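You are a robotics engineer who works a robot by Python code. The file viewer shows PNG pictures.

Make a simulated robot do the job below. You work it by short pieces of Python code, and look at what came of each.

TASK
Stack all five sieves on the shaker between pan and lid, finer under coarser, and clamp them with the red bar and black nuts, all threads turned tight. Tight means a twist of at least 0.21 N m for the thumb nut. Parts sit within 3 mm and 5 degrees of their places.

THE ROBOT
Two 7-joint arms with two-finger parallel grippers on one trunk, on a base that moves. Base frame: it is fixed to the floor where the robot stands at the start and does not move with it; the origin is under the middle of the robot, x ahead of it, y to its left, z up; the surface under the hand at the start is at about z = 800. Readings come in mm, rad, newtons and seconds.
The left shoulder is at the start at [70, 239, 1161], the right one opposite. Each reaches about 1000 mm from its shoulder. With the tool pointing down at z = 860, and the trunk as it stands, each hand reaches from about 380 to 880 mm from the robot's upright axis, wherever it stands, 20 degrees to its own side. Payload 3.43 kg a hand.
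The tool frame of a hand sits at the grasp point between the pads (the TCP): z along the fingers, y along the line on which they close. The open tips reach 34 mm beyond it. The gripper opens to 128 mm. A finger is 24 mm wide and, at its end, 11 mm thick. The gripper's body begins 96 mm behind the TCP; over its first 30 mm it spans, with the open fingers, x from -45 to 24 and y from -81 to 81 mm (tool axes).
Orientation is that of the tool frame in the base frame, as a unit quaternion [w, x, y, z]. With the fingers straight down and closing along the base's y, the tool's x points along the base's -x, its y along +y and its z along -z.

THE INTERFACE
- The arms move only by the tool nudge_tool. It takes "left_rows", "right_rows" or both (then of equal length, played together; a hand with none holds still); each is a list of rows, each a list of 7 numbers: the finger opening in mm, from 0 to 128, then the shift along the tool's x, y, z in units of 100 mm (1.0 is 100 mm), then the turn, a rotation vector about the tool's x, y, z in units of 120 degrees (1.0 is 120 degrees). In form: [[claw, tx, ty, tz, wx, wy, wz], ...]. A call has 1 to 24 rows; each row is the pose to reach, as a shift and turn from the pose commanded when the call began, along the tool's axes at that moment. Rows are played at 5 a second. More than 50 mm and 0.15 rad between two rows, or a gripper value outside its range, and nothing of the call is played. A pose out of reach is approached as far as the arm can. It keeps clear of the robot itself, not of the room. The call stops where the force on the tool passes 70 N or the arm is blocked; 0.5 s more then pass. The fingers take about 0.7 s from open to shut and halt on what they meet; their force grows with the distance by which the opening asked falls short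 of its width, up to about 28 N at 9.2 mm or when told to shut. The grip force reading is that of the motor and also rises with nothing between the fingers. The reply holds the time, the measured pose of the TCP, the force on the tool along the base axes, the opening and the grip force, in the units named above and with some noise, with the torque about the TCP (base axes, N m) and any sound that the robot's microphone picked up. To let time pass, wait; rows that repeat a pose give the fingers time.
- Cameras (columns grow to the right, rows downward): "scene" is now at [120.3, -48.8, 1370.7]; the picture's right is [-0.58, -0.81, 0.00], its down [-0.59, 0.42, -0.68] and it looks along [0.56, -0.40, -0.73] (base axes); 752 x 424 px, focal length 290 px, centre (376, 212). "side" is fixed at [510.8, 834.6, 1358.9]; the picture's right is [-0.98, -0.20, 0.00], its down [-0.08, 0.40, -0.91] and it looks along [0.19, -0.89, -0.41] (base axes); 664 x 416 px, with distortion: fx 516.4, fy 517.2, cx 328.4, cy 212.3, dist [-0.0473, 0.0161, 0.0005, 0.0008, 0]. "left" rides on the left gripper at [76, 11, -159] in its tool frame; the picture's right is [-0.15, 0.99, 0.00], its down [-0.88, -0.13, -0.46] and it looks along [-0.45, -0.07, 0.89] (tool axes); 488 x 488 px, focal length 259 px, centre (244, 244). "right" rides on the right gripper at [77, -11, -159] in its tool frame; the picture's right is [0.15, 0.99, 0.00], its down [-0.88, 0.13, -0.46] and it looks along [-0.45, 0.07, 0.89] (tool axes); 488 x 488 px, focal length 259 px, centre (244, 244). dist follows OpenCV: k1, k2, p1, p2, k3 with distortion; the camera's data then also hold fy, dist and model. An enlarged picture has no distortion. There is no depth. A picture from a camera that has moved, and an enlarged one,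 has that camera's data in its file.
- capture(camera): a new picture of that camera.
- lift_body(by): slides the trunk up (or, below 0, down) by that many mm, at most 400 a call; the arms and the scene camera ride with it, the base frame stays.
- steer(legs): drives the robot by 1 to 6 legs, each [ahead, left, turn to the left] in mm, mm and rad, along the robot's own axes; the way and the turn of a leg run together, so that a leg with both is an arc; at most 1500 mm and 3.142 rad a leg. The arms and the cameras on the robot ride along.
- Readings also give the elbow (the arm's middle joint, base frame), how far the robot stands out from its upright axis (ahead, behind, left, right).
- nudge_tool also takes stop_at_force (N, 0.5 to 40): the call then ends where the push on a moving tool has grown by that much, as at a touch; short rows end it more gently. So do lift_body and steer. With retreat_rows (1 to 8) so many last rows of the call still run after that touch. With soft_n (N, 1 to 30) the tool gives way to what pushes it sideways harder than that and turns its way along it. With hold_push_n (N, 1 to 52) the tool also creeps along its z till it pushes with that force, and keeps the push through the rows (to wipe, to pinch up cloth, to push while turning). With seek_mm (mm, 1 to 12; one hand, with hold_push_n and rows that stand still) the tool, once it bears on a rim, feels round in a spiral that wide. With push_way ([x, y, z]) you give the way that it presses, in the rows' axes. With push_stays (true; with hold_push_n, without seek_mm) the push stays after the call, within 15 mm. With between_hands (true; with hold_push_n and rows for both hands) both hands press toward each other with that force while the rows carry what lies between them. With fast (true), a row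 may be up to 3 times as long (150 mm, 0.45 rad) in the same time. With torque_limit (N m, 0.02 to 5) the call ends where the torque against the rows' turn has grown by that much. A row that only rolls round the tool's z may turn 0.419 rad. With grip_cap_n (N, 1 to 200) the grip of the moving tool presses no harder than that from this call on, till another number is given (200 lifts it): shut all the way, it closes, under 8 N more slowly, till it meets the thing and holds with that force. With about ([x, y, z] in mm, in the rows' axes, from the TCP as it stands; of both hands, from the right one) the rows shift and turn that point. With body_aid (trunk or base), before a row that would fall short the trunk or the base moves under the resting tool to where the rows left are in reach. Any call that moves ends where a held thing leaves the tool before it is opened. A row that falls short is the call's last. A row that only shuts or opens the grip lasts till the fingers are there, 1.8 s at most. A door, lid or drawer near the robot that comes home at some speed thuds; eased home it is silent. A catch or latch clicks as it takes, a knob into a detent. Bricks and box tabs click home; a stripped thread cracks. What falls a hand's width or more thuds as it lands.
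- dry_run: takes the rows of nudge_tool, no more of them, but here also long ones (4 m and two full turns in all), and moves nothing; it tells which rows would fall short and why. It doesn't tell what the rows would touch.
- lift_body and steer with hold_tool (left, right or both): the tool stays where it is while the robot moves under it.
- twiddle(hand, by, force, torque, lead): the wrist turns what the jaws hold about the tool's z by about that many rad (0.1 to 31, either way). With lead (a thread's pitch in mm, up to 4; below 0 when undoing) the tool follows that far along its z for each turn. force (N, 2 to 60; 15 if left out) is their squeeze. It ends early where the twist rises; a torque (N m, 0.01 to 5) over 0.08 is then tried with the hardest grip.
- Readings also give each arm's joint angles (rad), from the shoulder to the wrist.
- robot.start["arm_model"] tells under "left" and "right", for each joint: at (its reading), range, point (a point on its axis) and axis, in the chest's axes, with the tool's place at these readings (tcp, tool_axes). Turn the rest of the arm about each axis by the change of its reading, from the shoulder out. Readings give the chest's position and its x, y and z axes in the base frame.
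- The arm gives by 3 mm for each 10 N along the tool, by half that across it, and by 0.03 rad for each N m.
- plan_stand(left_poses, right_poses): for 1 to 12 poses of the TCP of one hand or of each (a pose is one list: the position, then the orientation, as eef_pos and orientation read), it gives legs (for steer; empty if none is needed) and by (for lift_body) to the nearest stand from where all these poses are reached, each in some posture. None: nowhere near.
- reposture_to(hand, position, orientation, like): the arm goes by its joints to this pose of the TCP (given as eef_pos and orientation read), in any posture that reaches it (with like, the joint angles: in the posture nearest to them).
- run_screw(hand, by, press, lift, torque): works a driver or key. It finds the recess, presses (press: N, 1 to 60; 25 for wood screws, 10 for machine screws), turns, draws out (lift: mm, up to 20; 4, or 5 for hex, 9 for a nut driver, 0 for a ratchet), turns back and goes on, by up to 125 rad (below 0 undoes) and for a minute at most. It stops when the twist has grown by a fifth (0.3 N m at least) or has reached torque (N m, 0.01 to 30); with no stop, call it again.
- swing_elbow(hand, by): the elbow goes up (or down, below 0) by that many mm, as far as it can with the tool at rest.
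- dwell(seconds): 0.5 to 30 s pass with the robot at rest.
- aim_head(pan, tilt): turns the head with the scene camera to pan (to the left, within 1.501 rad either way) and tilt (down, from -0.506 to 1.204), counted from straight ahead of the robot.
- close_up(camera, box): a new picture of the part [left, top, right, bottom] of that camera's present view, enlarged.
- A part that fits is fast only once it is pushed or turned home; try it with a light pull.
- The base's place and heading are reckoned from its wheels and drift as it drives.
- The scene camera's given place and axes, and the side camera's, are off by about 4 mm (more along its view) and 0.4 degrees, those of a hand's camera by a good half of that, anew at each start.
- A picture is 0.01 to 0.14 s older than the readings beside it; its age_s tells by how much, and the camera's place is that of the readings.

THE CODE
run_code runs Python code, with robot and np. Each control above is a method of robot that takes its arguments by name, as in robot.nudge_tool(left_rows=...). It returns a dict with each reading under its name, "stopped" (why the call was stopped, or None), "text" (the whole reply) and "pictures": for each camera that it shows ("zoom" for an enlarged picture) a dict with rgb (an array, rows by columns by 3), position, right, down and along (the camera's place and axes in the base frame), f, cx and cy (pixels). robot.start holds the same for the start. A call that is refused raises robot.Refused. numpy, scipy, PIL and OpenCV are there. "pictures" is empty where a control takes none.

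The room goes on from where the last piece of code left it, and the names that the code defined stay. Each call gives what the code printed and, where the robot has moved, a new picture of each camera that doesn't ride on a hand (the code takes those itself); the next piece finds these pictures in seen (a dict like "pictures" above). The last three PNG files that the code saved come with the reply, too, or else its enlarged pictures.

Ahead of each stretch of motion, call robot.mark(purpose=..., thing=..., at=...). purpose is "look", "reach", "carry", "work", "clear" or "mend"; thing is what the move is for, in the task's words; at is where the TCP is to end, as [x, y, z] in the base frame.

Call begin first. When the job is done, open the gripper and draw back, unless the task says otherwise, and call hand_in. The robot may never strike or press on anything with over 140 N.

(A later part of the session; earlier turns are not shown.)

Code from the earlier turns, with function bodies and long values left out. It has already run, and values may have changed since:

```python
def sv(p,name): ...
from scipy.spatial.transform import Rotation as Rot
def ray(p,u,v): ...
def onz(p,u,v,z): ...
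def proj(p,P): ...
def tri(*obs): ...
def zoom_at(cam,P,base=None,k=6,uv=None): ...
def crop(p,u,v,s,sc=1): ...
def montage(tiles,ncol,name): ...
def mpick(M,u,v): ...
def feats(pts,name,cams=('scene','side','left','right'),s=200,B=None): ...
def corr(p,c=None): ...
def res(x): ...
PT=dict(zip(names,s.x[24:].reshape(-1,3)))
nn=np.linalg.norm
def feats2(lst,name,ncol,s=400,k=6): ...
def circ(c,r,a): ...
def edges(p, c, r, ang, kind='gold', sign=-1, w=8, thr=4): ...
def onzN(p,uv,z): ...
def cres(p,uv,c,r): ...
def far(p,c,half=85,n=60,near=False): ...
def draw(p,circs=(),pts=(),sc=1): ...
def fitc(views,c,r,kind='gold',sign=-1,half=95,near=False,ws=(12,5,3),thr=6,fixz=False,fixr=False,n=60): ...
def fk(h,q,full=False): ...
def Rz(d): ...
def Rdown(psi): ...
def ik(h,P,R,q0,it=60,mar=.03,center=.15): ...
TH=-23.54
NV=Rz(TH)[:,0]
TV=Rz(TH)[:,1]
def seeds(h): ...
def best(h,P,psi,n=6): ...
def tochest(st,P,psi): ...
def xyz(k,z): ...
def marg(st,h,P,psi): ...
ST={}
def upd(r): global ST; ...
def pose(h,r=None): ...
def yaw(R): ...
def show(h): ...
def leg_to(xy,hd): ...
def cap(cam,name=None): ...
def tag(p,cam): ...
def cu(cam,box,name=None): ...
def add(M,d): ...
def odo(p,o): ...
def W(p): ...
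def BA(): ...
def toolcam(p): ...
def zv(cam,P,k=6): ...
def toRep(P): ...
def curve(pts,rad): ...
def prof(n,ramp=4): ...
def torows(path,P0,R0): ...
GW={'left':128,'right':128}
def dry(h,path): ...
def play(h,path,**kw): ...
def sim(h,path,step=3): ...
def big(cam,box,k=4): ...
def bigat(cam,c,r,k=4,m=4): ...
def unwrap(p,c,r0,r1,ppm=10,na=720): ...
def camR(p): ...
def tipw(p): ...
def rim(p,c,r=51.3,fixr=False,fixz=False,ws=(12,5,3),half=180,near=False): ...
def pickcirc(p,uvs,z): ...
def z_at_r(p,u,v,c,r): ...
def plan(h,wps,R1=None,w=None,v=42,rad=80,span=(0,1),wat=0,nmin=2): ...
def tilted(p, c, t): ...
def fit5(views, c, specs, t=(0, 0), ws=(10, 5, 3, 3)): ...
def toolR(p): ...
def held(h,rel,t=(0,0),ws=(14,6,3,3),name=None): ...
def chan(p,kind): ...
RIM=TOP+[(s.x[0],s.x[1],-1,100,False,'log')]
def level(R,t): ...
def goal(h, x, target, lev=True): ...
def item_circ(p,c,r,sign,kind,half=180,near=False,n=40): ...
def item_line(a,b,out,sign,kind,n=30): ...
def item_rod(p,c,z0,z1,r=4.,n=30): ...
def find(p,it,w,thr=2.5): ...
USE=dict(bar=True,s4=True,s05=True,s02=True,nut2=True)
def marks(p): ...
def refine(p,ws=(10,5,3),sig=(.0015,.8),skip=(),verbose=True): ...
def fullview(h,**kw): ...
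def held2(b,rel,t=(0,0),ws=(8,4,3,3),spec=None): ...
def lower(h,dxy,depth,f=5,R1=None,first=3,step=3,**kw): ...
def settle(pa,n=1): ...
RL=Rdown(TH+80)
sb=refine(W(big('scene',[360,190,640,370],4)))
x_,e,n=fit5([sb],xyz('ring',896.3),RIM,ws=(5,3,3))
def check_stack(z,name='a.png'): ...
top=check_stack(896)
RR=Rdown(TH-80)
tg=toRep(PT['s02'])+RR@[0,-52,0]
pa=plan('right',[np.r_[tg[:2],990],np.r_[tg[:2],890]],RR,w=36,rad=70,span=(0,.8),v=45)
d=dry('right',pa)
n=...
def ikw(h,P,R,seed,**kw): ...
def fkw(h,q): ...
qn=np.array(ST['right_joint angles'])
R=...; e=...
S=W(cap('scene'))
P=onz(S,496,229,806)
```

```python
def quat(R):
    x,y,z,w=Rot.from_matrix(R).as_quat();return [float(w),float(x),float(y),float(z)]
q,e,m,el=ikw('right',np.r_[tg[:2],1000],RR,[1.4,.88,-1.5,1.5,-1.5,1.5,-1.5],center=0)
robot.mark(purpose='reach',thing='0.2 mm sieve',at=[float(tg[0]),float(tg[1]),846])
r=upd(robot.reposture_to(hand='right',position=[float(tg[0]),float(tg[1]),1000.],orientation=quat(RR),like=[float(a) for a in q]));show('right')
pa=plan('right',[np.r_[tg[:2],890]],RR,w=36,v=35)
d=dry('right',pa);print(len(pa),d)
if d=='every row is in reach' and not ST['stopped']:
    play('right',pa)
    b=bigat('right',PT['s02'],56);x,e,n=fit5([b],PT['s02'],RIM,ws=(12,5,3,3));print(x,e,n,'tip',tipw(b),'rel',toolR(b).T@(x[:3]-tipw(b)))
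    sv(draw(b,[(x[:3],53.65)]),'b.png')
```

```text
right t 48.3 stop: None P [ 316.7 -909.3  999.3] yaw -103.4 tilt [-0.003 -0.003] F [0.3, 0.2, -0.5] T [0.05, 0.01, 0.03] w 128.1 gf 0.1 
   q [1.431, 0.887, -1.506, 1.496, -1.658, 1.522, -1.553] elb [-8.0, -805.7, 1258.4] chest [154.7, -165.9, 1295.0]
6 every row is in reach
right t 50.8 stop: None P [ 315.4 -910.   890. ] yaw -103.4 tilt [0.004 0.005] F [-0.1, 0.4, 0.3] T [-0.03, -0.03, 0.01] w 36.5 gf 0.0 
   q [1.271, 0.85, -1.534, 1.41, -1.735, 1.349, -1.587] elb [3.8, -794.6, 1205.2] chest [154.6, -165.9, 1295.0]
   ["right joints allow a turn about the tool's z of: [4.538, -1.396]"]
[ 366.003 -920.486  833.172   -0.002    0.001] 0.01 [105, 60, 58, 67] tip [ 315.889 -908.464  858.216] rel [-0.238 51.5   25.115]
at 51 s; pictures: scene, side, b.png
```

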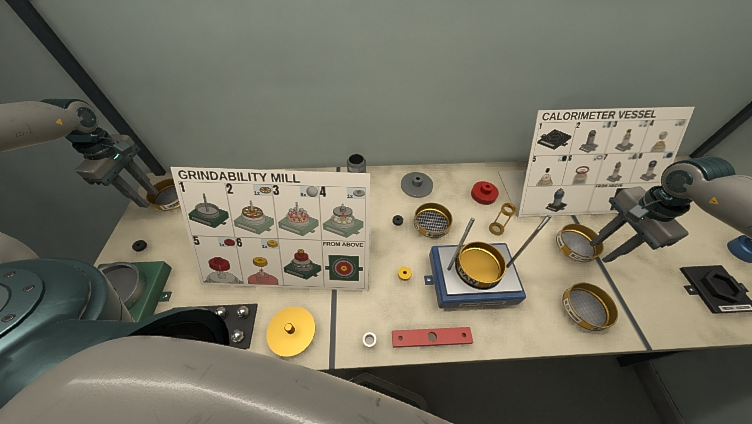

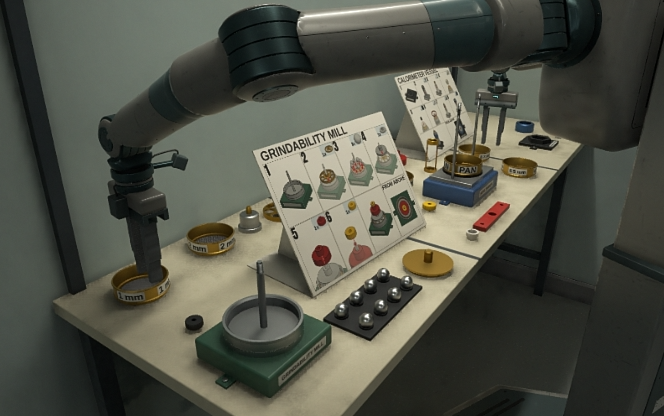

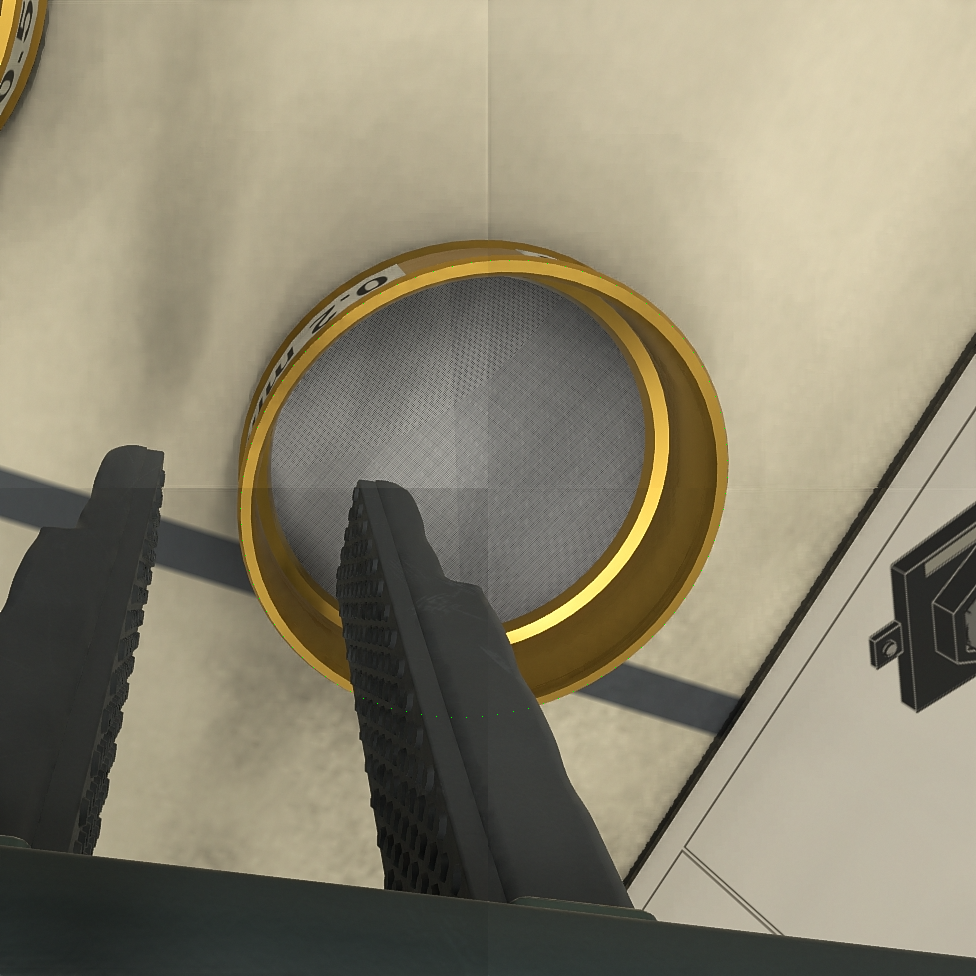

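```python
def pinch(h,x,b,thing):
    s=1 if h=='right' else -1
    P,R=pose(h);want=np.array([0,52.*s,-20.7]);tg=P+x[:3]-tipw(b)-toolR(b)@want
    assert 842<tg[2]<849,tg
    robot.mark(purpose='reach',thing=thing,at=tg.tolist())
    pa=settle(plan(h,[tg],v=20));play(h,pa+[(0,)+pa[-1][1:]],grip_cap_n=22)
    return held(h,want,ws=(10,5,3,3))
x,rel,b=pinch('right',x,b,'0.2 mm sieve')
PITCH=28.
def carry_path(h,x,rel,ztop,via,rad,R1,gap=14,v=49):
    P,R=pose(h);tg=toRep(PT['ring'])-R1@[rel[0],rel[1],0];tg[2]=ztop+PITCH+gap+(P[2]-x[2])
    return plan(h,list(via)+[np.r_[tg[:2],1160],tg],R1,rad=list(rad)+[55],v=v,span=(.2,.7)),tg
if 3.5<ST['right_grip_width']<6:
    P,R=pose('right')
    pa,tg=carry_path('right',x,rel,top[2],[np.r_[P[:2],930],[335,-790,1160]],[60,90],R)
    print(len(pa),[p[1].round().tolist() for p in pa]);print(dry('right',pa))
```

```text
right t 53.4 stop: None P [ 314.3 -908.9  845.9] yaw -103.8 tilt [0.003 0.003] F [-0.1, 0.2, -0.2] T [0.05, 0.05, -0.01] w 4.4 gf 28.0 
   q [1.206, 0.822, -1.543, 1.353, -1.763, 1.279, -1.6] elb [8.2, -788.9, 1184.1] chest [154.6, -166.0, 1295.0]
   ["right joints allow a turn about the tool's z of: [4.712, -1.396]"]
held [ 365.58 -922.1   835.57] tilt deg [-0.12  0.05] rel [ -0.49  51.89 -20.8 ] n_tool deg [0.18 0.02] 0.01 [95, 53, 58, 79]
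18 [[314.0, -909.0, 854.0], [314.0, -909.0, 878.0], [315.0, -904.0, 918.0], [317.0, -891.0, 963.0], [321.0, -869.0, 1006.0], [325.0, -848.0, 1049.0], [329.0, -825.0, 1091.0], [334.0, -795.0, 1128.0], [341.0, -754.0, 1151.0], [348.0, -708.0, 1160.0], [356.0, -660.0, 1160.0], [364.0, -614.0, 1155.0], [368.0, -589.0, 1117.0], [368.0, -588.0, 1069.0], [368.0, -588.0, 1021.0], [368.0, -588.0, 981.0], [368.0, -588.0, 957.0], [368.0, -588.0, 949.0]]
every row is in reach
at 53 s; pictures: scene, side, 433_zoom.png, 434_zoom.png, 435_zoom.png
```

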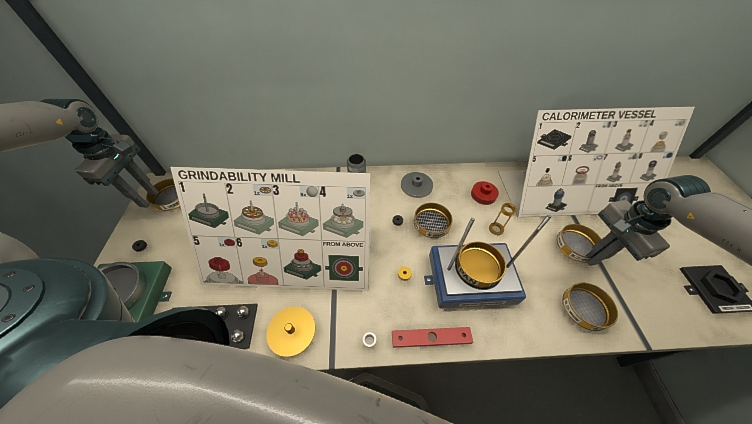

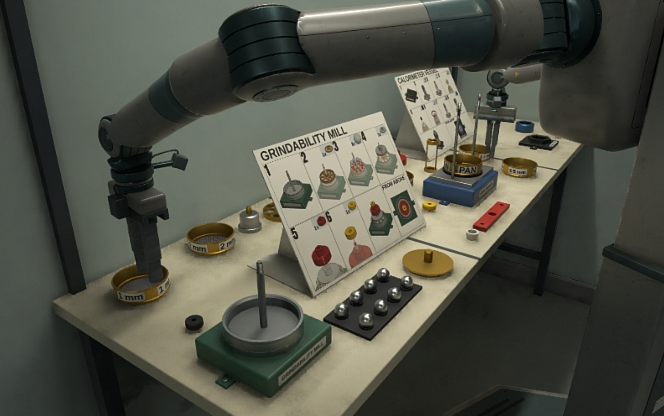

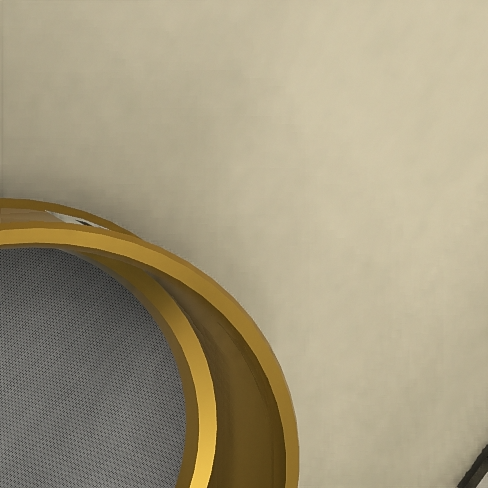

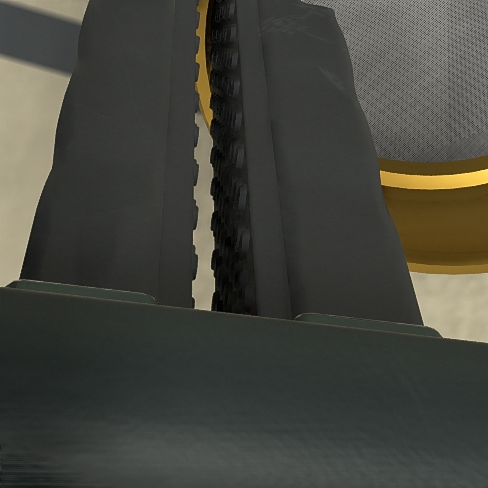

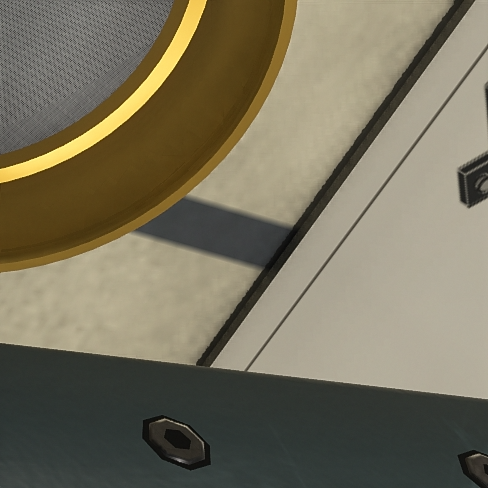

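```python
def seg(P0,wps,rad=80,v=49,ramp=2,nmin=2):
    C,s=curve([P0]+list(wps),rad)
    for n in range(nmin,200):
        u=prof(n,ramp)
        if np.diff(np.r_[0,u]).max()*s[-1]<=v: break
    return [np.array([np.interp(a*s[-1],s,C[:,i]) for i in range(3)]) for a in u]
def mk(h,Ps,R1=None,w=None,i0=0,i1=None):
    P0,R0=pose(h);R1=R0 if R1 is None else R1;rv=Rot.from_matrix(R0.T@R1).as_rotvec();i1=i1 or len(Ps)
    return [(GW[h] if w is None else w,P,R0@Rot.from_rotvec(rv*np.clip((i+1-i0)/(i1-i0),0,1)).as_matrix()) for i,P in enumerate(Ps)]
def lagged(h,path,tau=.25):
    Pp,R=pose(h);Pa=Pp.copy();out=[]
    for w,P,R in path+[path[-1]]*4:
        for k in range(1,9):
            Pa=Pa+(Pp+(P-Pp)*k/8-Pa)*(1-np.exp(-.025/tau));out.append((Pa.copy(),R))
        Pp=P
    return out
def rodgap(h,path,rel,r=54,below=46):
    g=[]
    for tau in(.02,.25):
        m=1e9
        for P,R in lagged(h,path,tau):
            c=P+R@[rel[0],rel[1],0]
            for k in('rodA','rodB'):
                dr=nn(c[:2]-toRep(PT[k])[:2])-r-4;dz=P[2]-below-1070.5
                m=min(m,np.hypot(max(dr,0),max(dz,0)) if max(dr,dz)>0 else max(dr,dz))
        g.append(round(m,1))
    return g
A=seg(P,[np.r_[P[:2],930],[335,-790,1160],np.r_[tg[:2],1148]],[60,90]);B=seg(A[-1],[tg],v=40,ramp=3)
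pa=settle(mk('right',A+B));g=rodgap('right',pa,rel);print(len(pa),g)
assert min(g)>9
robot.mark(purpose='carry',thing='0.2 mm sieve',at=[float(tg[0]),float(tg[1]),935])
USE['s02']=False
play('right',pa);print('aim',tg)
fb=fullview('right');x,rel=held2(fb,rel)
sv(draw(zv('side',x[:3]-[0,0,20],6),[(x[:3],53.65)],sc=1.5),'a.png')
```

```text
22 [np.float64(14.0), np.float64(11.7)]
right t 57.9 stop: None P [ 368.7 -587.   948.5] yaw -103.8 tilt [-0.001  0.002] F [-0.1, 0.1, -0.9] T [0.02, 0.08, 0.02] w 4.4 gf 28.6 
   q [1.34, 0.634, -1.634, 2.194, -1.838, 1.517, -0.581] elb [98.1, -790.9, 1210.1] chest [155.9, -164.2, 1295.0]
   ["right joints allow a turn about the tool's z of: [3.665, -2.443]"]
aim [ 368.145 -587.762  949.122]
right refine dpos [ 1.05 -0.73  1.23] drot [-0.    0.07  0.02] {'pA': (30, -1.6), 'pF': (12, 0.3), 'pN': (18, -1.4), 'rodA0': (30, -0.1), 'rodA1': (30, 0.2), 'ring': (30, 1.2), 'barB': (24, 1.2), 'barM': (18, 0.7), 'yellow': (14, 0.5)}
held [ 419.72 -598.65  936.51] tilt deg [ 0.17 -0.02] rel [ -0.44  51.96 -20.65] 0.23 [96, 57, 57, 78] to axis [-0.55 -1.25]
at 58 s; pictures: scene, side, a.png
```

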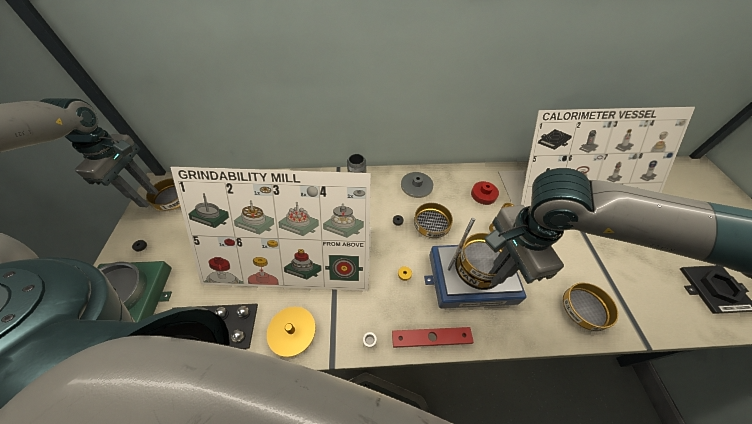

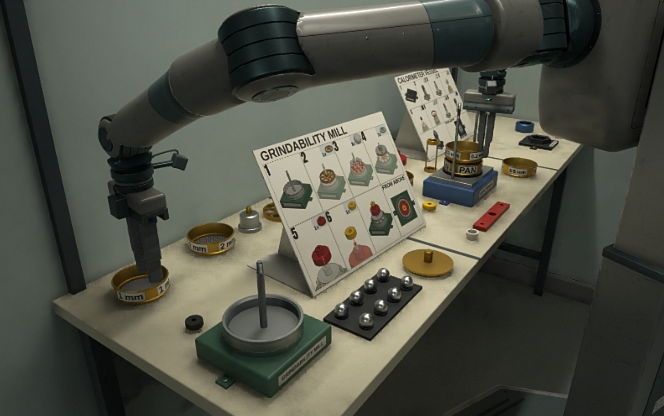

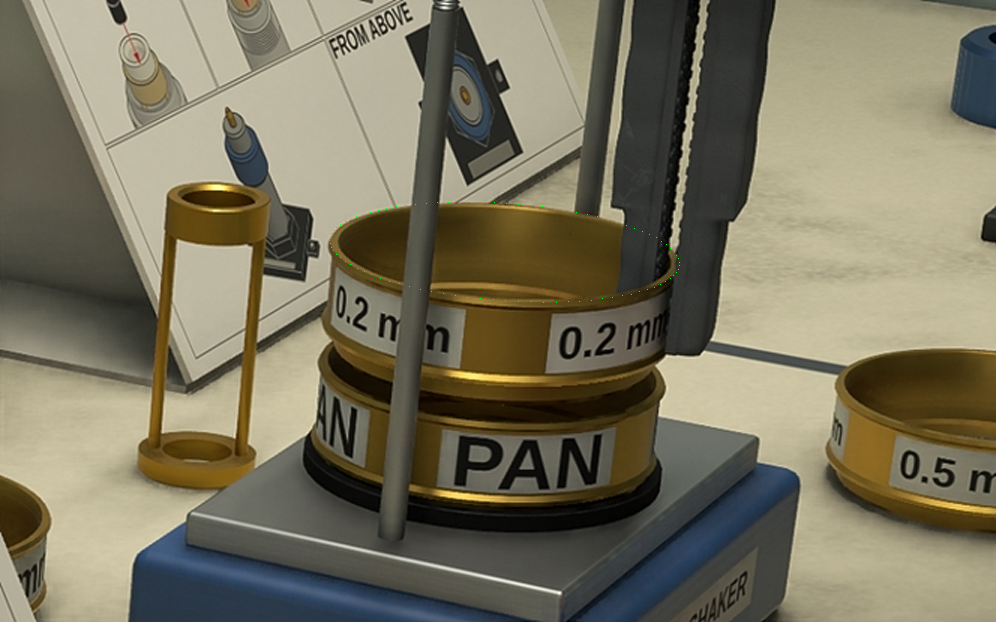

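```python
def seat(h,x,rel,tg,top,pitch=27.,f=7):
    P,R=pose(h);d=(top[:2]-x[:2])+.5*np.clip((P-tg)[:2],-1.2,1.2);dep=x[2]-top[2]-pitch;print('shift',d,'expect',dep)
    lower(h,d,dep+6.5,f=f,step=2.6)
    fb=fullview(h,verbose=False);x,rel=held2(fb,rel);print('step',x[2]-top[2])
    sv(draw(zv('side',x[:3]-[0,0,20],6),[(x[:3],53.65)],sc=1.5),'a.png');return x,rel
x,rel=seat('right',x,rel,tg,top)
```

```text
shift [-0.023 -0.606] expect 12.720786378614662
right t 60.5 stop: stopped in row 9 (right hand): the force on the tool changed by as much as was asked; the commanded pose now lies on the row's line, as far along as the tool got P [ 369.5 -588.2  933.5] yaw -103.8 tilt [0.003 0.003] F [0.0, 0.2, 0.3] T [0.0, 0.02, -0.01] w 4.4 gf 28.6 
   q [1.319, 0.635, -1.644, 2.182, -1.868, 1.503, -0.593] elb [97.6, -790.7, 1204.2] chest [156.0, -164.1, 1294.8]
   ["right joints allow a turn about the tool's z of: [3.665, -2.443]", "stopped in row 9 (right hand): the force on the tool changed by as much as was asked; the commanded pose now lies on the row's line, as far along as the tool got"]
went down 15.0
held [ 419.32 -600.24  923.93] tilt deg [-0.16  0.03] rel [ -0.46  51.91 -20.85] 0.25 [94, 56, 58, 79] to axis [-0.15  0.34]
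step 27.1363491904209
at 60 s; pictures: scene, side, a.png
```

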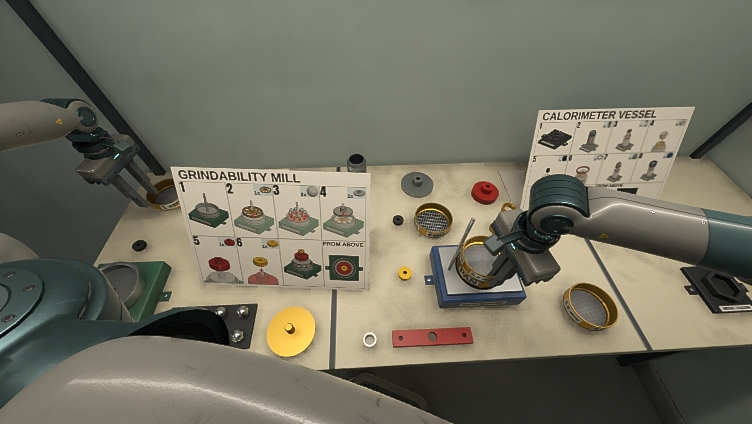

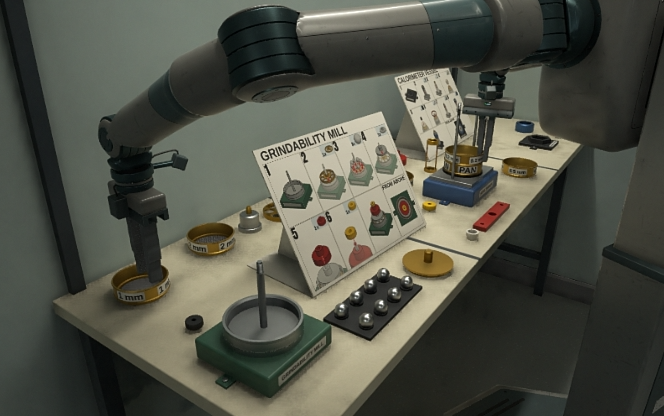

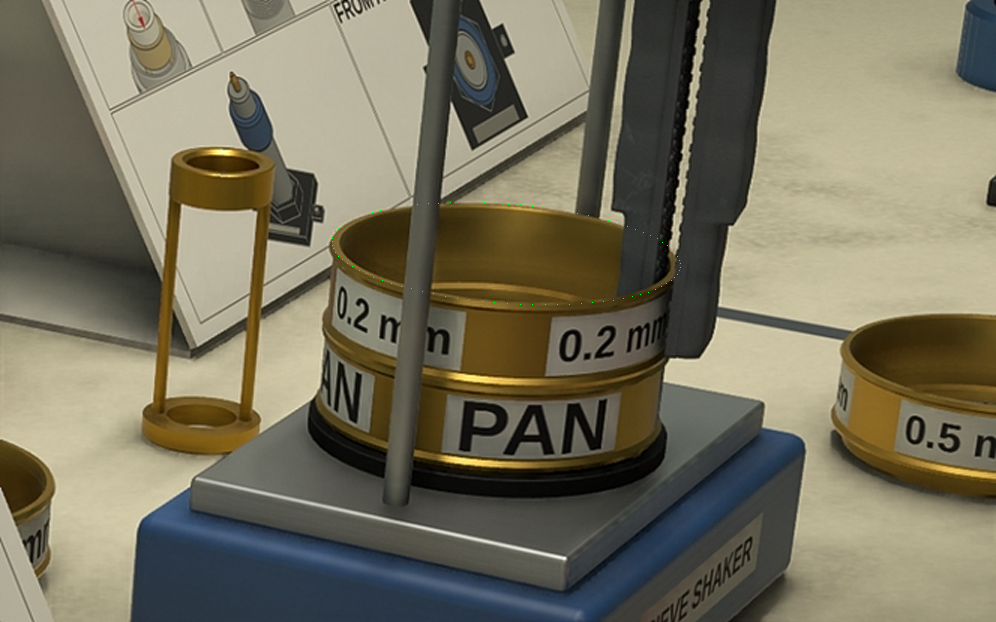

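```python
def obst():
    O=[np.array([xyz(k,z) for z in np.arange(865,1068,4)]) for k in('rodA','rodB')]
    bl=643*NV+301*TV+[0,0,802];br=bl+PT['c2']-PT['c1']
    u,v=np.meshgrid(np.linspace(0,1,50),np.linspace(0,1,36))
    O.append(bl+u.ravel()[:,None]*(br-bl)+v.ravel()[:,None]*(PT['c1']-bl))
    O.append(np.array([xyz('mill',z) for z in np.arange(865,970,4)]))
    return dict(zip(('rodA','rodB','card','mill'),O))
OB=obst()
def handgap(h,path,extra=()):
    s=1 if h=='left' else -1;w=max(p[0] for p in path)
    boxes=[([-45,-81,-135],[24,81,-96]),([-12,-w/2-20,-96],[12,w/2+20,34]),([40,11*s-22,-190],[112,11*s+22,-138]),([-42,-42,-290],[42,42,-135])]+list(extra)
    out={}
    Ls=lagged(h,path,.02)[::2]+lagged(h,path,.25)[::2]
    for k,O in OB.items():
        m=1e9;O=O+toRep(O[0])-O[0]
        for P,R in Ls:
            Q=(O-P)@R
            for lo,hi in boxes: m=min(m,nn(np.maximum(0,np.maximum(np.array(lo)-Q,Q-np.array(hi))),axis=1).min()-4)
        out[k]=round(float(m))
    return out
def nt(n,t,z): return toRep(n*NV+t*TV+[0,0,z])
P,R=pose('right');tg=toRep(PT['s05'])+RR@[0,-52,0]
A=seg(P,[P+[0,0,58],nt(505,-390,990),np.r_[tg[:2],960],np.r_[tg[:2],890]],[18,45,50],v=36,ramp=4)
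pa=settle([(36,P,R)]+mk('right',A,RR,36));g=handgap('right',pa);d=dry('right',pa);print(len(pa),g,d)
print([ (p[0]-P).round().tolist() for p in lagged('right',pa)[15:64:8]])
if d=='every row is in reach' and min(g.values())>12:
    robot.mark(purpose='clear',thing='0.2 mm sieve',at=(P+[0,0,58]).tolist())
    play('right',pa[:1])
    robot.mark(purpose='reach',thing='0.5 mm sieve',at=[float(tg[0]),float(tg[1]),846])
    play('right',pa[1:])
    top=check_stack(top[2]+26.5)
    b=bigat('right',PT['s05'],56);x,e,n=fit5([b],PT['s05'],RIM,ws=(12,5,3,3));print(x,e,n,'tip',tipw(b),'rel',toolR(b).T@(x[:3]-tipw(b)))
```

```text
18 {'rodA': 32, 'rodB': 22, 'card': 223, 'mill': 758} every row is in reach
[[0.0, 0.0, 2.0], [0.0, 0.0, 8.0], [0.0, 0.0, 21.0], [-6.0, 3.0, 37.0], [-24.0, 9.0, 48.0], [-48.0, 7.0, 51.0], [-71.0, -8.0, 51.0]]
right t 61.1 stop: None P [ 366.9 -587.6  934.1] yaw -103.8 tilt [0.    0.003] F [0.1, -0.3, 0.3] T [0.0, -0.03, 0.01] w 35.7 gf 0.0 
   q [1.318, 0.634, -1.644, 2.182, -1.868, 1.503, -0.592] elb [96.6, -790.0, 1203.1] chest [155.8, -164.0, 1295.0]
   ["right joints allow a turn about the tool's z of: [3.665, -2.443]"]
right t 64.7 stop: None P [ 180.9 -786.5  890.4] yaw -103.2 tilt [ 0.001 -0.002] F [0.2, 0.2, 0.2] T [0.01, 0.0, -0.03] w 35.7 gf 0.0 
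   q [1.244, 1.199, -1.658, 2.025, -1.861, 1.272, -1.29] elb [-141.9, -768.7, 1233.6] chest [154.5, -166.0, 1295.7]
   ["right joints allow a turn about the tool's z of: [4.363, -1.745]"]
stack top [ 419.51 -599.96  923.95] off [ 0.33 -0.06] tilt [ 0.11 -0.22] 0.29 [105, 60, 75, 99, 97, 55, 71, 76]
[ 231.369 -797.731  834.182   -0.001   -0.   ] 0.25 [105, 60, 57, 79] tip [ 180.579 -785.334  858.408] rel [-0.386 52.219 24.361]
at 65 s; pictures: scene, side, a.png
```

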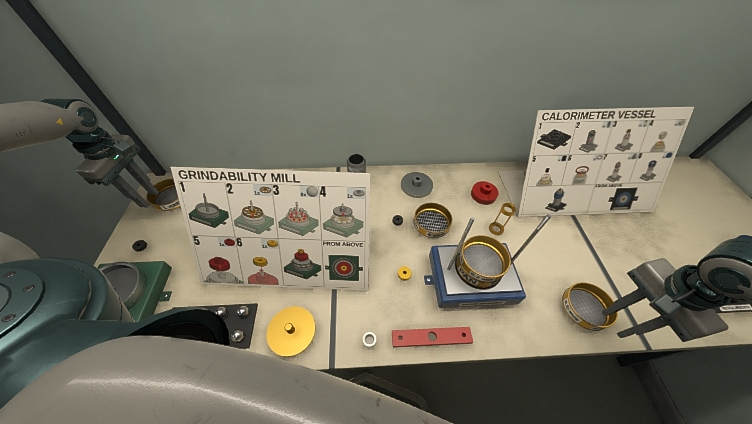

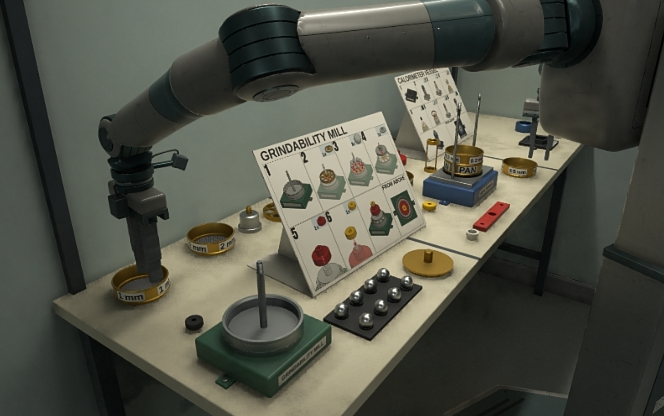

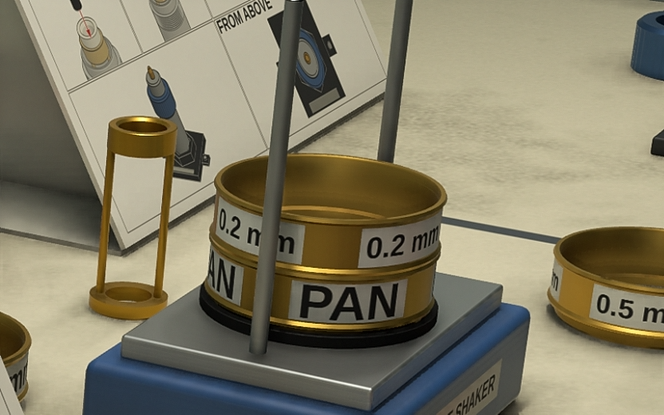

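```python
x,rel,b=pinch('right',x,b,'0.5 mm sieve');USE['s05']=False
assert 3.5<ST['right_grip_width']<6
P,R=pose('right');PITCH=27.15
def hoverpt(rel,R1,top,gap=13):
    tg=toRep(top[:3])-R1@[rel[0],rel[1],0];tg[2]=top[2]+PITCH+gap+32+rel[2];return tg
tg=hoverpt(rel,R,top);tt=tg@TV+.5
A=seg(P,[P+[0,0,70],nt(475,-540,995),nt(478,tt+8,995),tg+[0,0,14]-12*NV,tg],[40,60,45,12],v=34,ramp=5)
pa=settle(mk('right',A));g=rodgap('right',pa,rel);g2=handgap('right',pa);d=dry('right',pa);print(len(pa),g,g2,d)
if d=='every row is in reach' and min(g)>8 and min(g2.values())>12:
    robot.mark(purpose='carry',thing='0.5 mm sieve',at=(tg-[0,0,13]).tolist())
    play('right',pa);print('aim',tg)
    fb=fullview('right');x,rel=held2(fb,rel)
sv(draw(zv('side',x[:3]-[0,0,20],6),[(x[:3],53.65)],sc=1.5),'a.png')
```

```text
right t 67.2 stop: None P [ 182.  -785.3  843.9] yaw -103.2 tilt [-0.    -0.003] F [0.2, -1.3, 1.5] T [0.03, -0.07, -0.01] w 4.7 gf 28.1 
   q [1.166, 1.159, -1.677, 1.96, -1.923, 1.199, -1.286] elb [-131.8, -768.9, 1212.3] chest [154.4, -165.8, 1295.7]
   ["right joints allow a turn about the tool's z of: [4.363, -1.745]"]
held [ 232.22 -797.1   833.84] tilt deg [ 0.01 -0.06] rel [ -0.95  51.87 -21.98] n_tool deg [-0.09 -0.08] 0.24 [90, 56, 59, 76]
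19 [np.float64(13.9), np.float64(13.9)] {'rodA': 41, 'rodB': 24, 'card': 238, 'mill': 764} every row is in reach
right t 71.5 stop: None P [ 368.5 -591.5  976.1] yaw -103.4 tilt [ 0.003 -0.   ] F [0.3, 0.1, -2.0] T [-0.01, 0.05, 0.0] w 4.7 gf 28.0 
   q [1.389, 0.641, -1.602, 2.206, -1.777, 1.543, -0.59] elb [97.8, -795.1, 1226.8] chest [155.0, -164.3, 1295.4]
   ["right joints allow a turn about the tool's z of: [3.665, -2.443]"]
aim [ 368.48  -587.878  974.119]
right refine dpos [ 0.23 -0.35  0.04] drot [ 0.01 -0.   -0.07] {'pA': (29, -1.6), 'pF': (16, -1.5), 'pN': (25, -0.9), 'rodA0': (30, -0.2), 'rodA1': (29, 0.2), 'ring': (29, 1.8), 'barB': (18, 0.1), 'barM': (14, 0.3), 's4': (14, 1.1), 'yellow': (13, 0.7)}
held [ 421.09 -603.37  966.43] tilt deg [-0.04 -0.14] rel [ -0.93  51.94 -21.79] 0.24 [96, 58, 58, 79] to axis [-1.92  3.47]
at 71 s; pictures: scene, side, a.png
```

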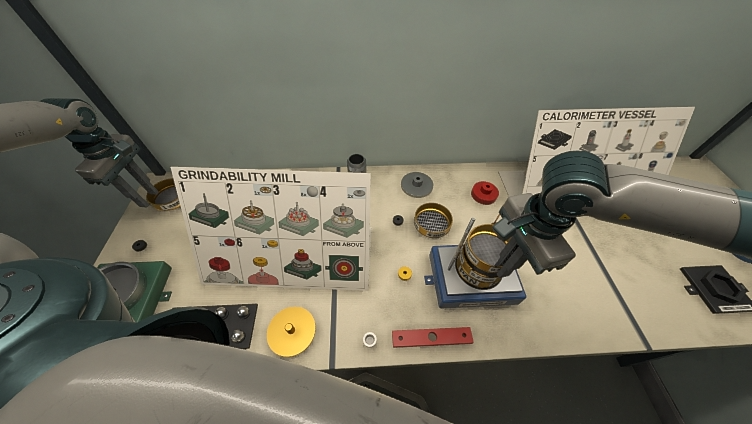

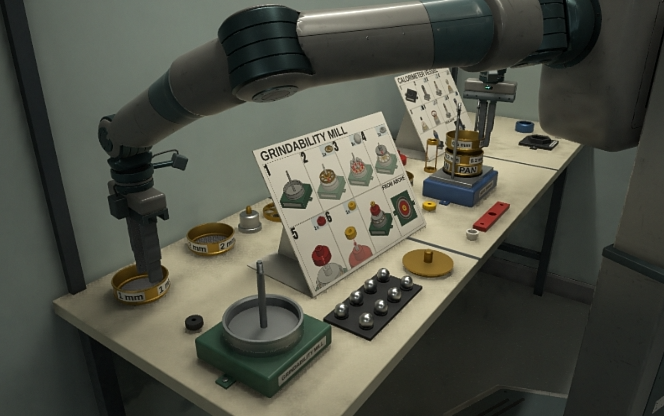

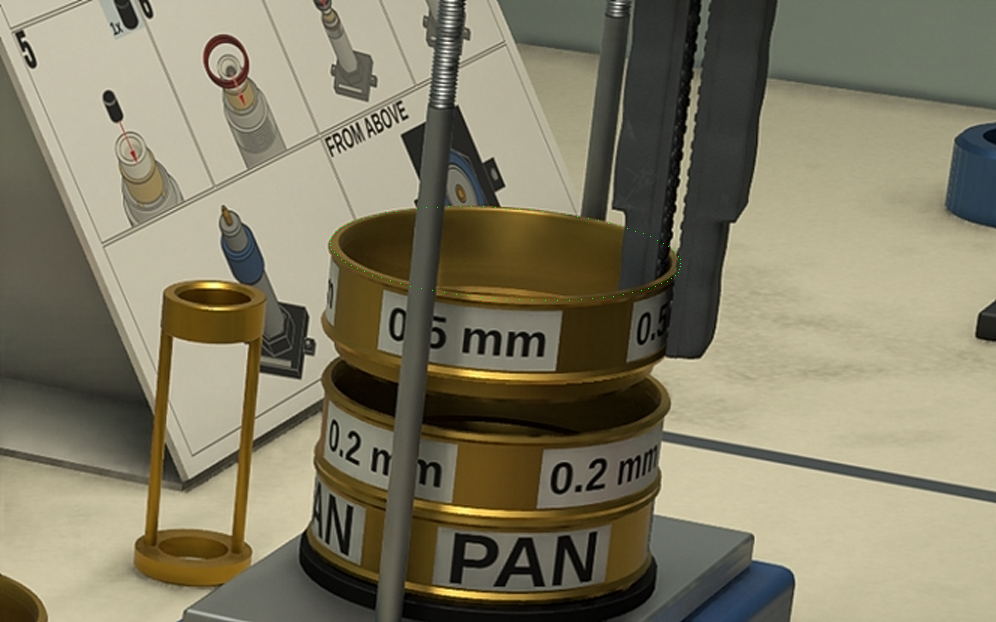

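```python
x,rel=seat('right',x,rel,tg,top)
```

```text
shift [-1.575  2.807] expect 15.479808680961469
right t 74.1 stop: stopped in row 10 (right hand): the force on the tool changed by as much as was asked; the commanded pose now lies on the row's line, as far along as the tool got P [ 367.7 -588.1  960.3] yaw -103.4 tilt [ 0.003 -0.003] F [0.3, -0.8, -0.3] T [-0.01, 0.04, 0.0] w 4.7 gf 28.4 
   q [1.36, 0.635, -1.618, 2.206, -1.815, 1.532, -0.583] elb [97.5, -793.5, 1218.9] chest [155.0, -164.3, 1295.3]
   ["right joints allow a turn about the tool's z of: [3.665, -2.443]", "stopped in row 10 (right hand): the force on the tool changed by as much as was asked; the commanded pose now lies on the row's line, as far along as the tool got"]
went down 15.8
held [ 419.81 -599.57  951.51] tilt deg [-0.08 -0.04] rel [ -0.95  51.95 -21.79] 0.01 [96, 58, 59, 78] to axis [-0.64 -0.33]
step 27.56184793422301
at 74 s; pictures: scene, side, a.png
```

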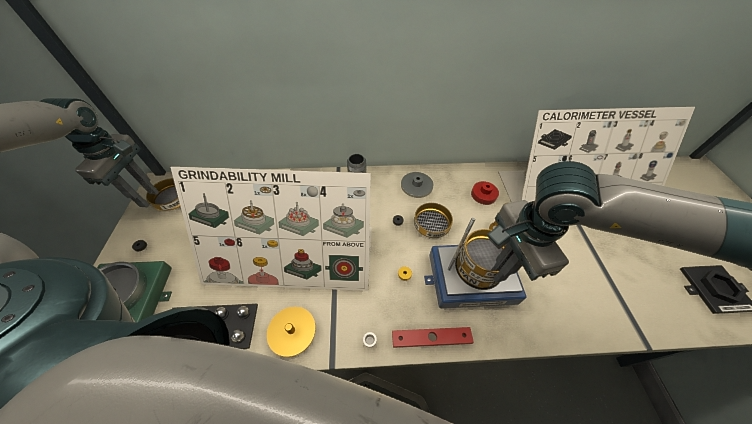

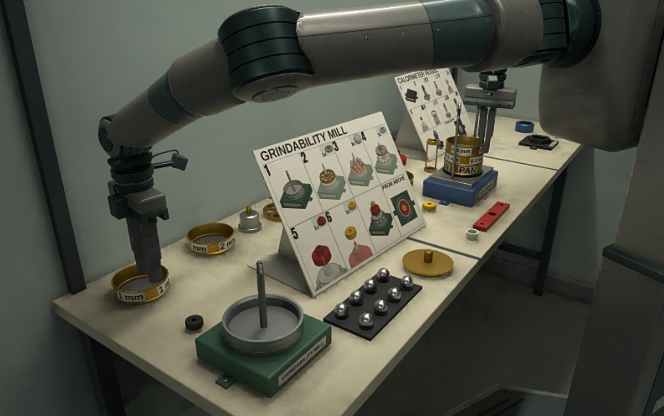

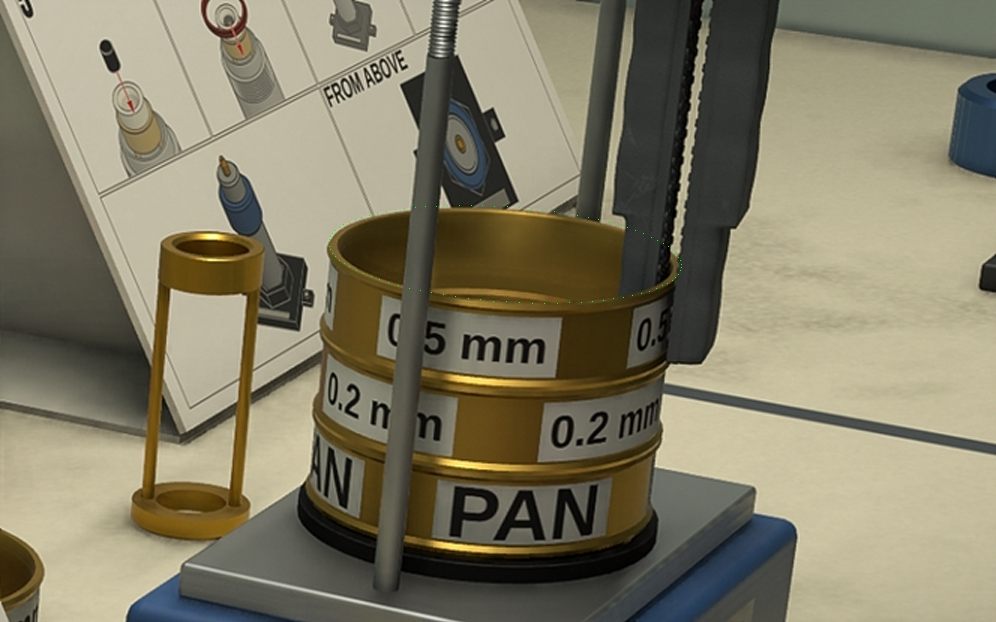

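```python
P,R=pose('right');park=nt(520,-700,1060)
A=seg(P,[P+[0,0,62],nt(510,-390,1030),park],[18,45],v=40,ramp=4)
pa=[(36,P,R)]+mk('right',A,RR,36);g=handgap('right',pa);d=dry('right',pa);print(len(pa),g,d)
assert d=='every row is in reach' and min(g.values())>12
robot.mark(purpose='clear',thing='0.5 mm sieve',at=park.tolist())
play('right',pa)
top=check_stack(top[2]+PITCH)
b=bigat('left',PT['s1'],56);x,e,n=fit5([b],PT['s1'],RIM,ws=(16,6,3,3));print(x,e,n,'tip',tipw(b),'rel',toolR(b).T@(x[:3]-tipw(b)))
sv(draw(b,[(x[:3],53.65)]),'b.png')
assert e<.4 and nn(x[:3]-PT['s1'])<4
x,rel,b=pinch('left',x,b,'1 mm sieve')
```

```text
16 {'rodA': 42, 'rodB': 23, 'card': 234, 'mill': 762} every row is in reach
right t 78.0 stop: None P [ 196.2 -849.2 1059.3] yaw -103.2 tilt [ 0.003 -0.   ] F [-0.9, -0.2, -0.7] T [0.0, -0.04, 0.0] w 35.6 gf 0.0 
   q [1.515, 1.204, -1.494, 1.913, -1.581, 1.597, -1.456] elb [-137.2, -772.5, 1288.0] chest [153.3, -164.5, 1293.3]
   ["right joints allow a turn about the tool's z of: [4.363, -1.396]"]
stack top [ 419.29 -598.56  950.84] off [0.12 1.34] tilt [ 0.09 -0.32] 0.27 [105, 60, 75, 99, 96, 45, 71, 53]
[1047.536   67.122  835.31     0.001   -0.002] 0.01 [103, 59, 52, 71] tip [1003.258   98.304  863.232] rel [  1.531 -54.096  27.994]
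left t 80.3 stop: None P [1002.8   94.8  845.5] yaw 56.6 tilt [-0.001 -0.007] F [-0.1, -0.1, 0.3] T [-0.03, 0.03, 0.0] w 4.7 gf 27.6 
   q [1.166, 1.484, -1.785, 1.166, -1.326, 0.99, -1.717] elb [728.0, 191.0, 1260.0] chest [153.6, -164.6, 1293.3]
   ["left joints allow a turn about the tool's z of: [1.222, -4.712]"]
held [1047.41   66.93  837.22] tilt deg [ 0.04 -0.04] rel [ -0.19 -51.71 -21.3 ] n_tool deg [ 0.34 -0.13] 0.23 [90, 27, 59, 72]
at 80 s; pictures: scene, side, a.png, b.png
```

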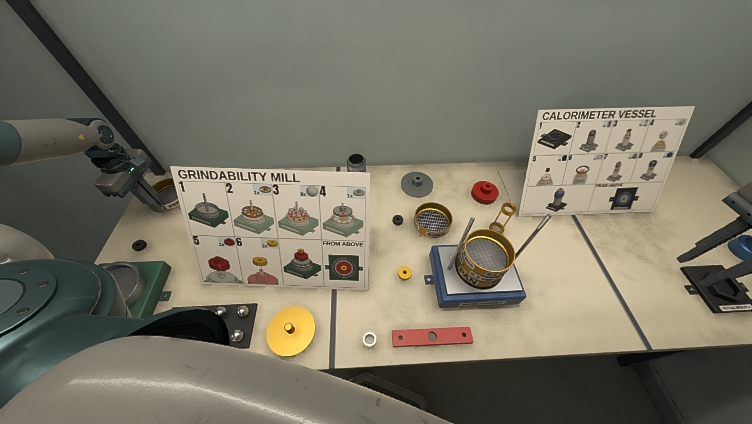

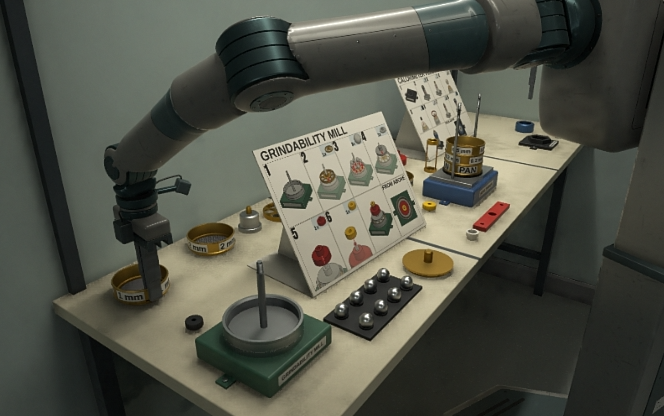

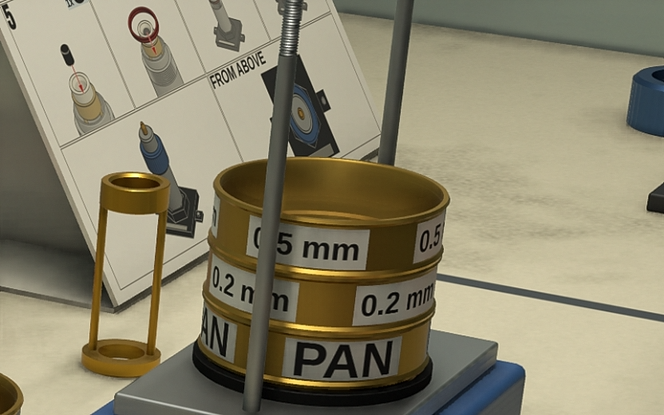

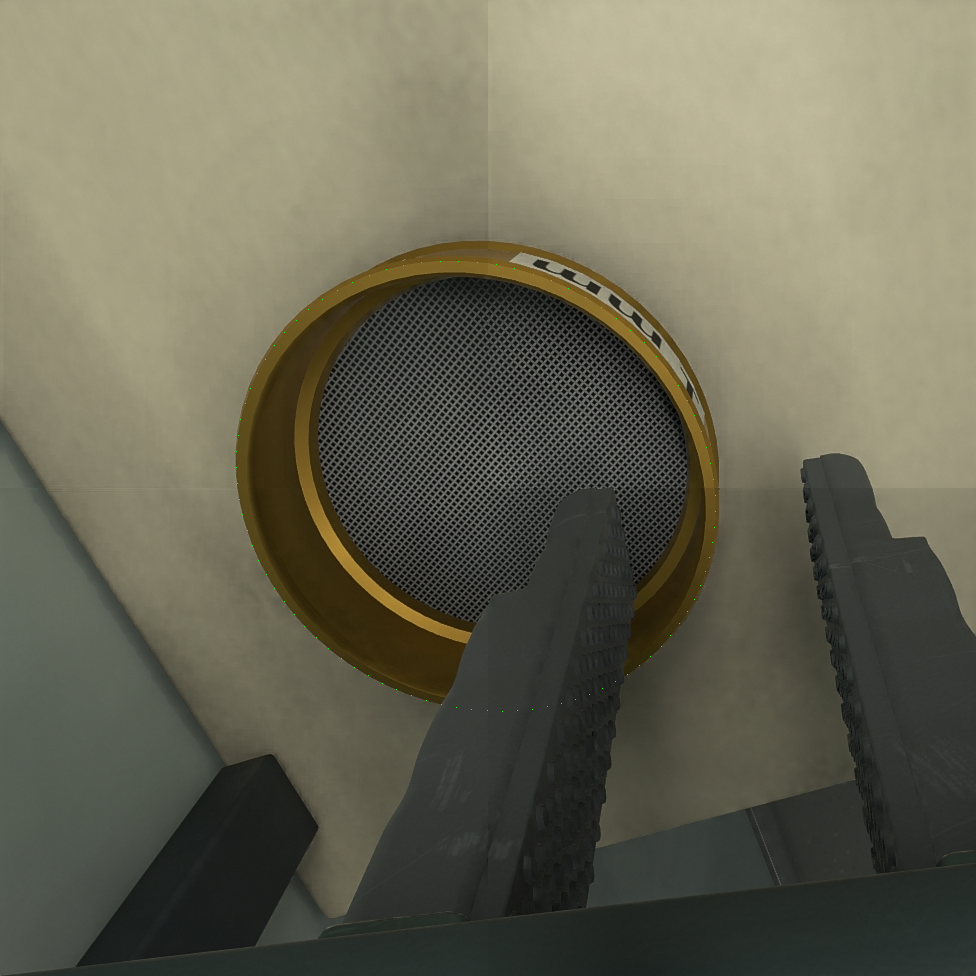

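```python
P,R=pose('left');tg=hoverpt(rel,R,np.r_[PT['ring'][:2],top[2]])
SB={'left':[([-54,-106,10],[54,2,46])],'right':[([-54,-2,10],[54,106,46])]}
A=seg(P,[P+[0,0,110],[960,35,1158],[750,-280,1158],np.r_[tg[:2],1145]],[60,100,150],v=49.5)
pa=mk('left',A);g=rodgap('left',pa,rel);g2=handgap('left',pa,SB['left']);d=dry('left',pa);print(len(pa),g,g2,d)
assert d=='every row is in reach' and min(g2.values())>18
robot.mark(purpose='carry',thing='1 mm sieve',at=(tg-[0,0,13]).tolist())
play('left',pa)
fb=fullview('left');x,rel=held2(fb,rel)
def stack_xy(p,z):
    a=fitc([p],xyz('ring',z),51.3,'log',1,half=100 if p['cam']=='scene' else 75,near=True,thr=1.5,ws=(9,4,3),fixz=True,fixr=True);print(p['cam'],'stack off',(a[0][:2]-PT['ring'][:2]).round(2),a[1:]);return a[0][:2]
stack_xy(fb,top[2]);stack_xy(refine(W(big('scene',[360,170,640,370],4)),verbose=False),top[2])
sv(draw(crop(fb,850,800,900),[(xyz('ring',top[2]),51.3)]),'a.png')
```

```text
26 [np.float64(29.0), np.float64(28.9)] {'rodA': 30, 'rodB': 34, 'card': 36, 'mill': 179} every row is in reach
left t 87.4 stop: None P [ 373.3 -572.6 1143.3] yaw 56.6 tilt [-0.004 -0.005] F [0.2, -0.3, -1.8] T [0.03, 0.1, 0.03] w 4.7 gf 28.0 
   q [1.676, 0.031, -1.445, 1.838, -1.443, 1.662, 0.489] elb [651.3, -379.3, 1343.9] chest [153.2, -168.6, 1295.5]
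   ["left joints allow a turn about the tool's z of: [3.491, -3.142]"]
left refine dpos [-0.46 -0.22 -0.63] drot [ 0.05 -0.05  0.  ] {'pA': (9, -0.5), 'pB': (30, -0.0), 'pF': (21, 0.3), 'pN': (30, -1.1), 'rodA0': (9, 2.1), 'rodB0': (30, -0.2), 'rodB1': (30, -0.0), 'ring': (30, 1.0), 'barA': (24, 0.3), 'barB': (24, 0.8), 'barM': (23, 1.0), 's4': (8, -0.3), 'yellow': (9, -1.2), 'white': (24, -0.4)}
held [ 418.57 -600.41 1131.72] tilt deg [ 0.11 -0.09] rel [ -0.3  -51.8  -21.19] 0.24 [95, 58, 59, 79] to axis [0.6 0.5]
left stack off [0.66 1.67] (0.0, [60])
scene stack off [-1.14  5.36] (0.66, [59])
at 87 s; pictures: scene, side, a.png
```

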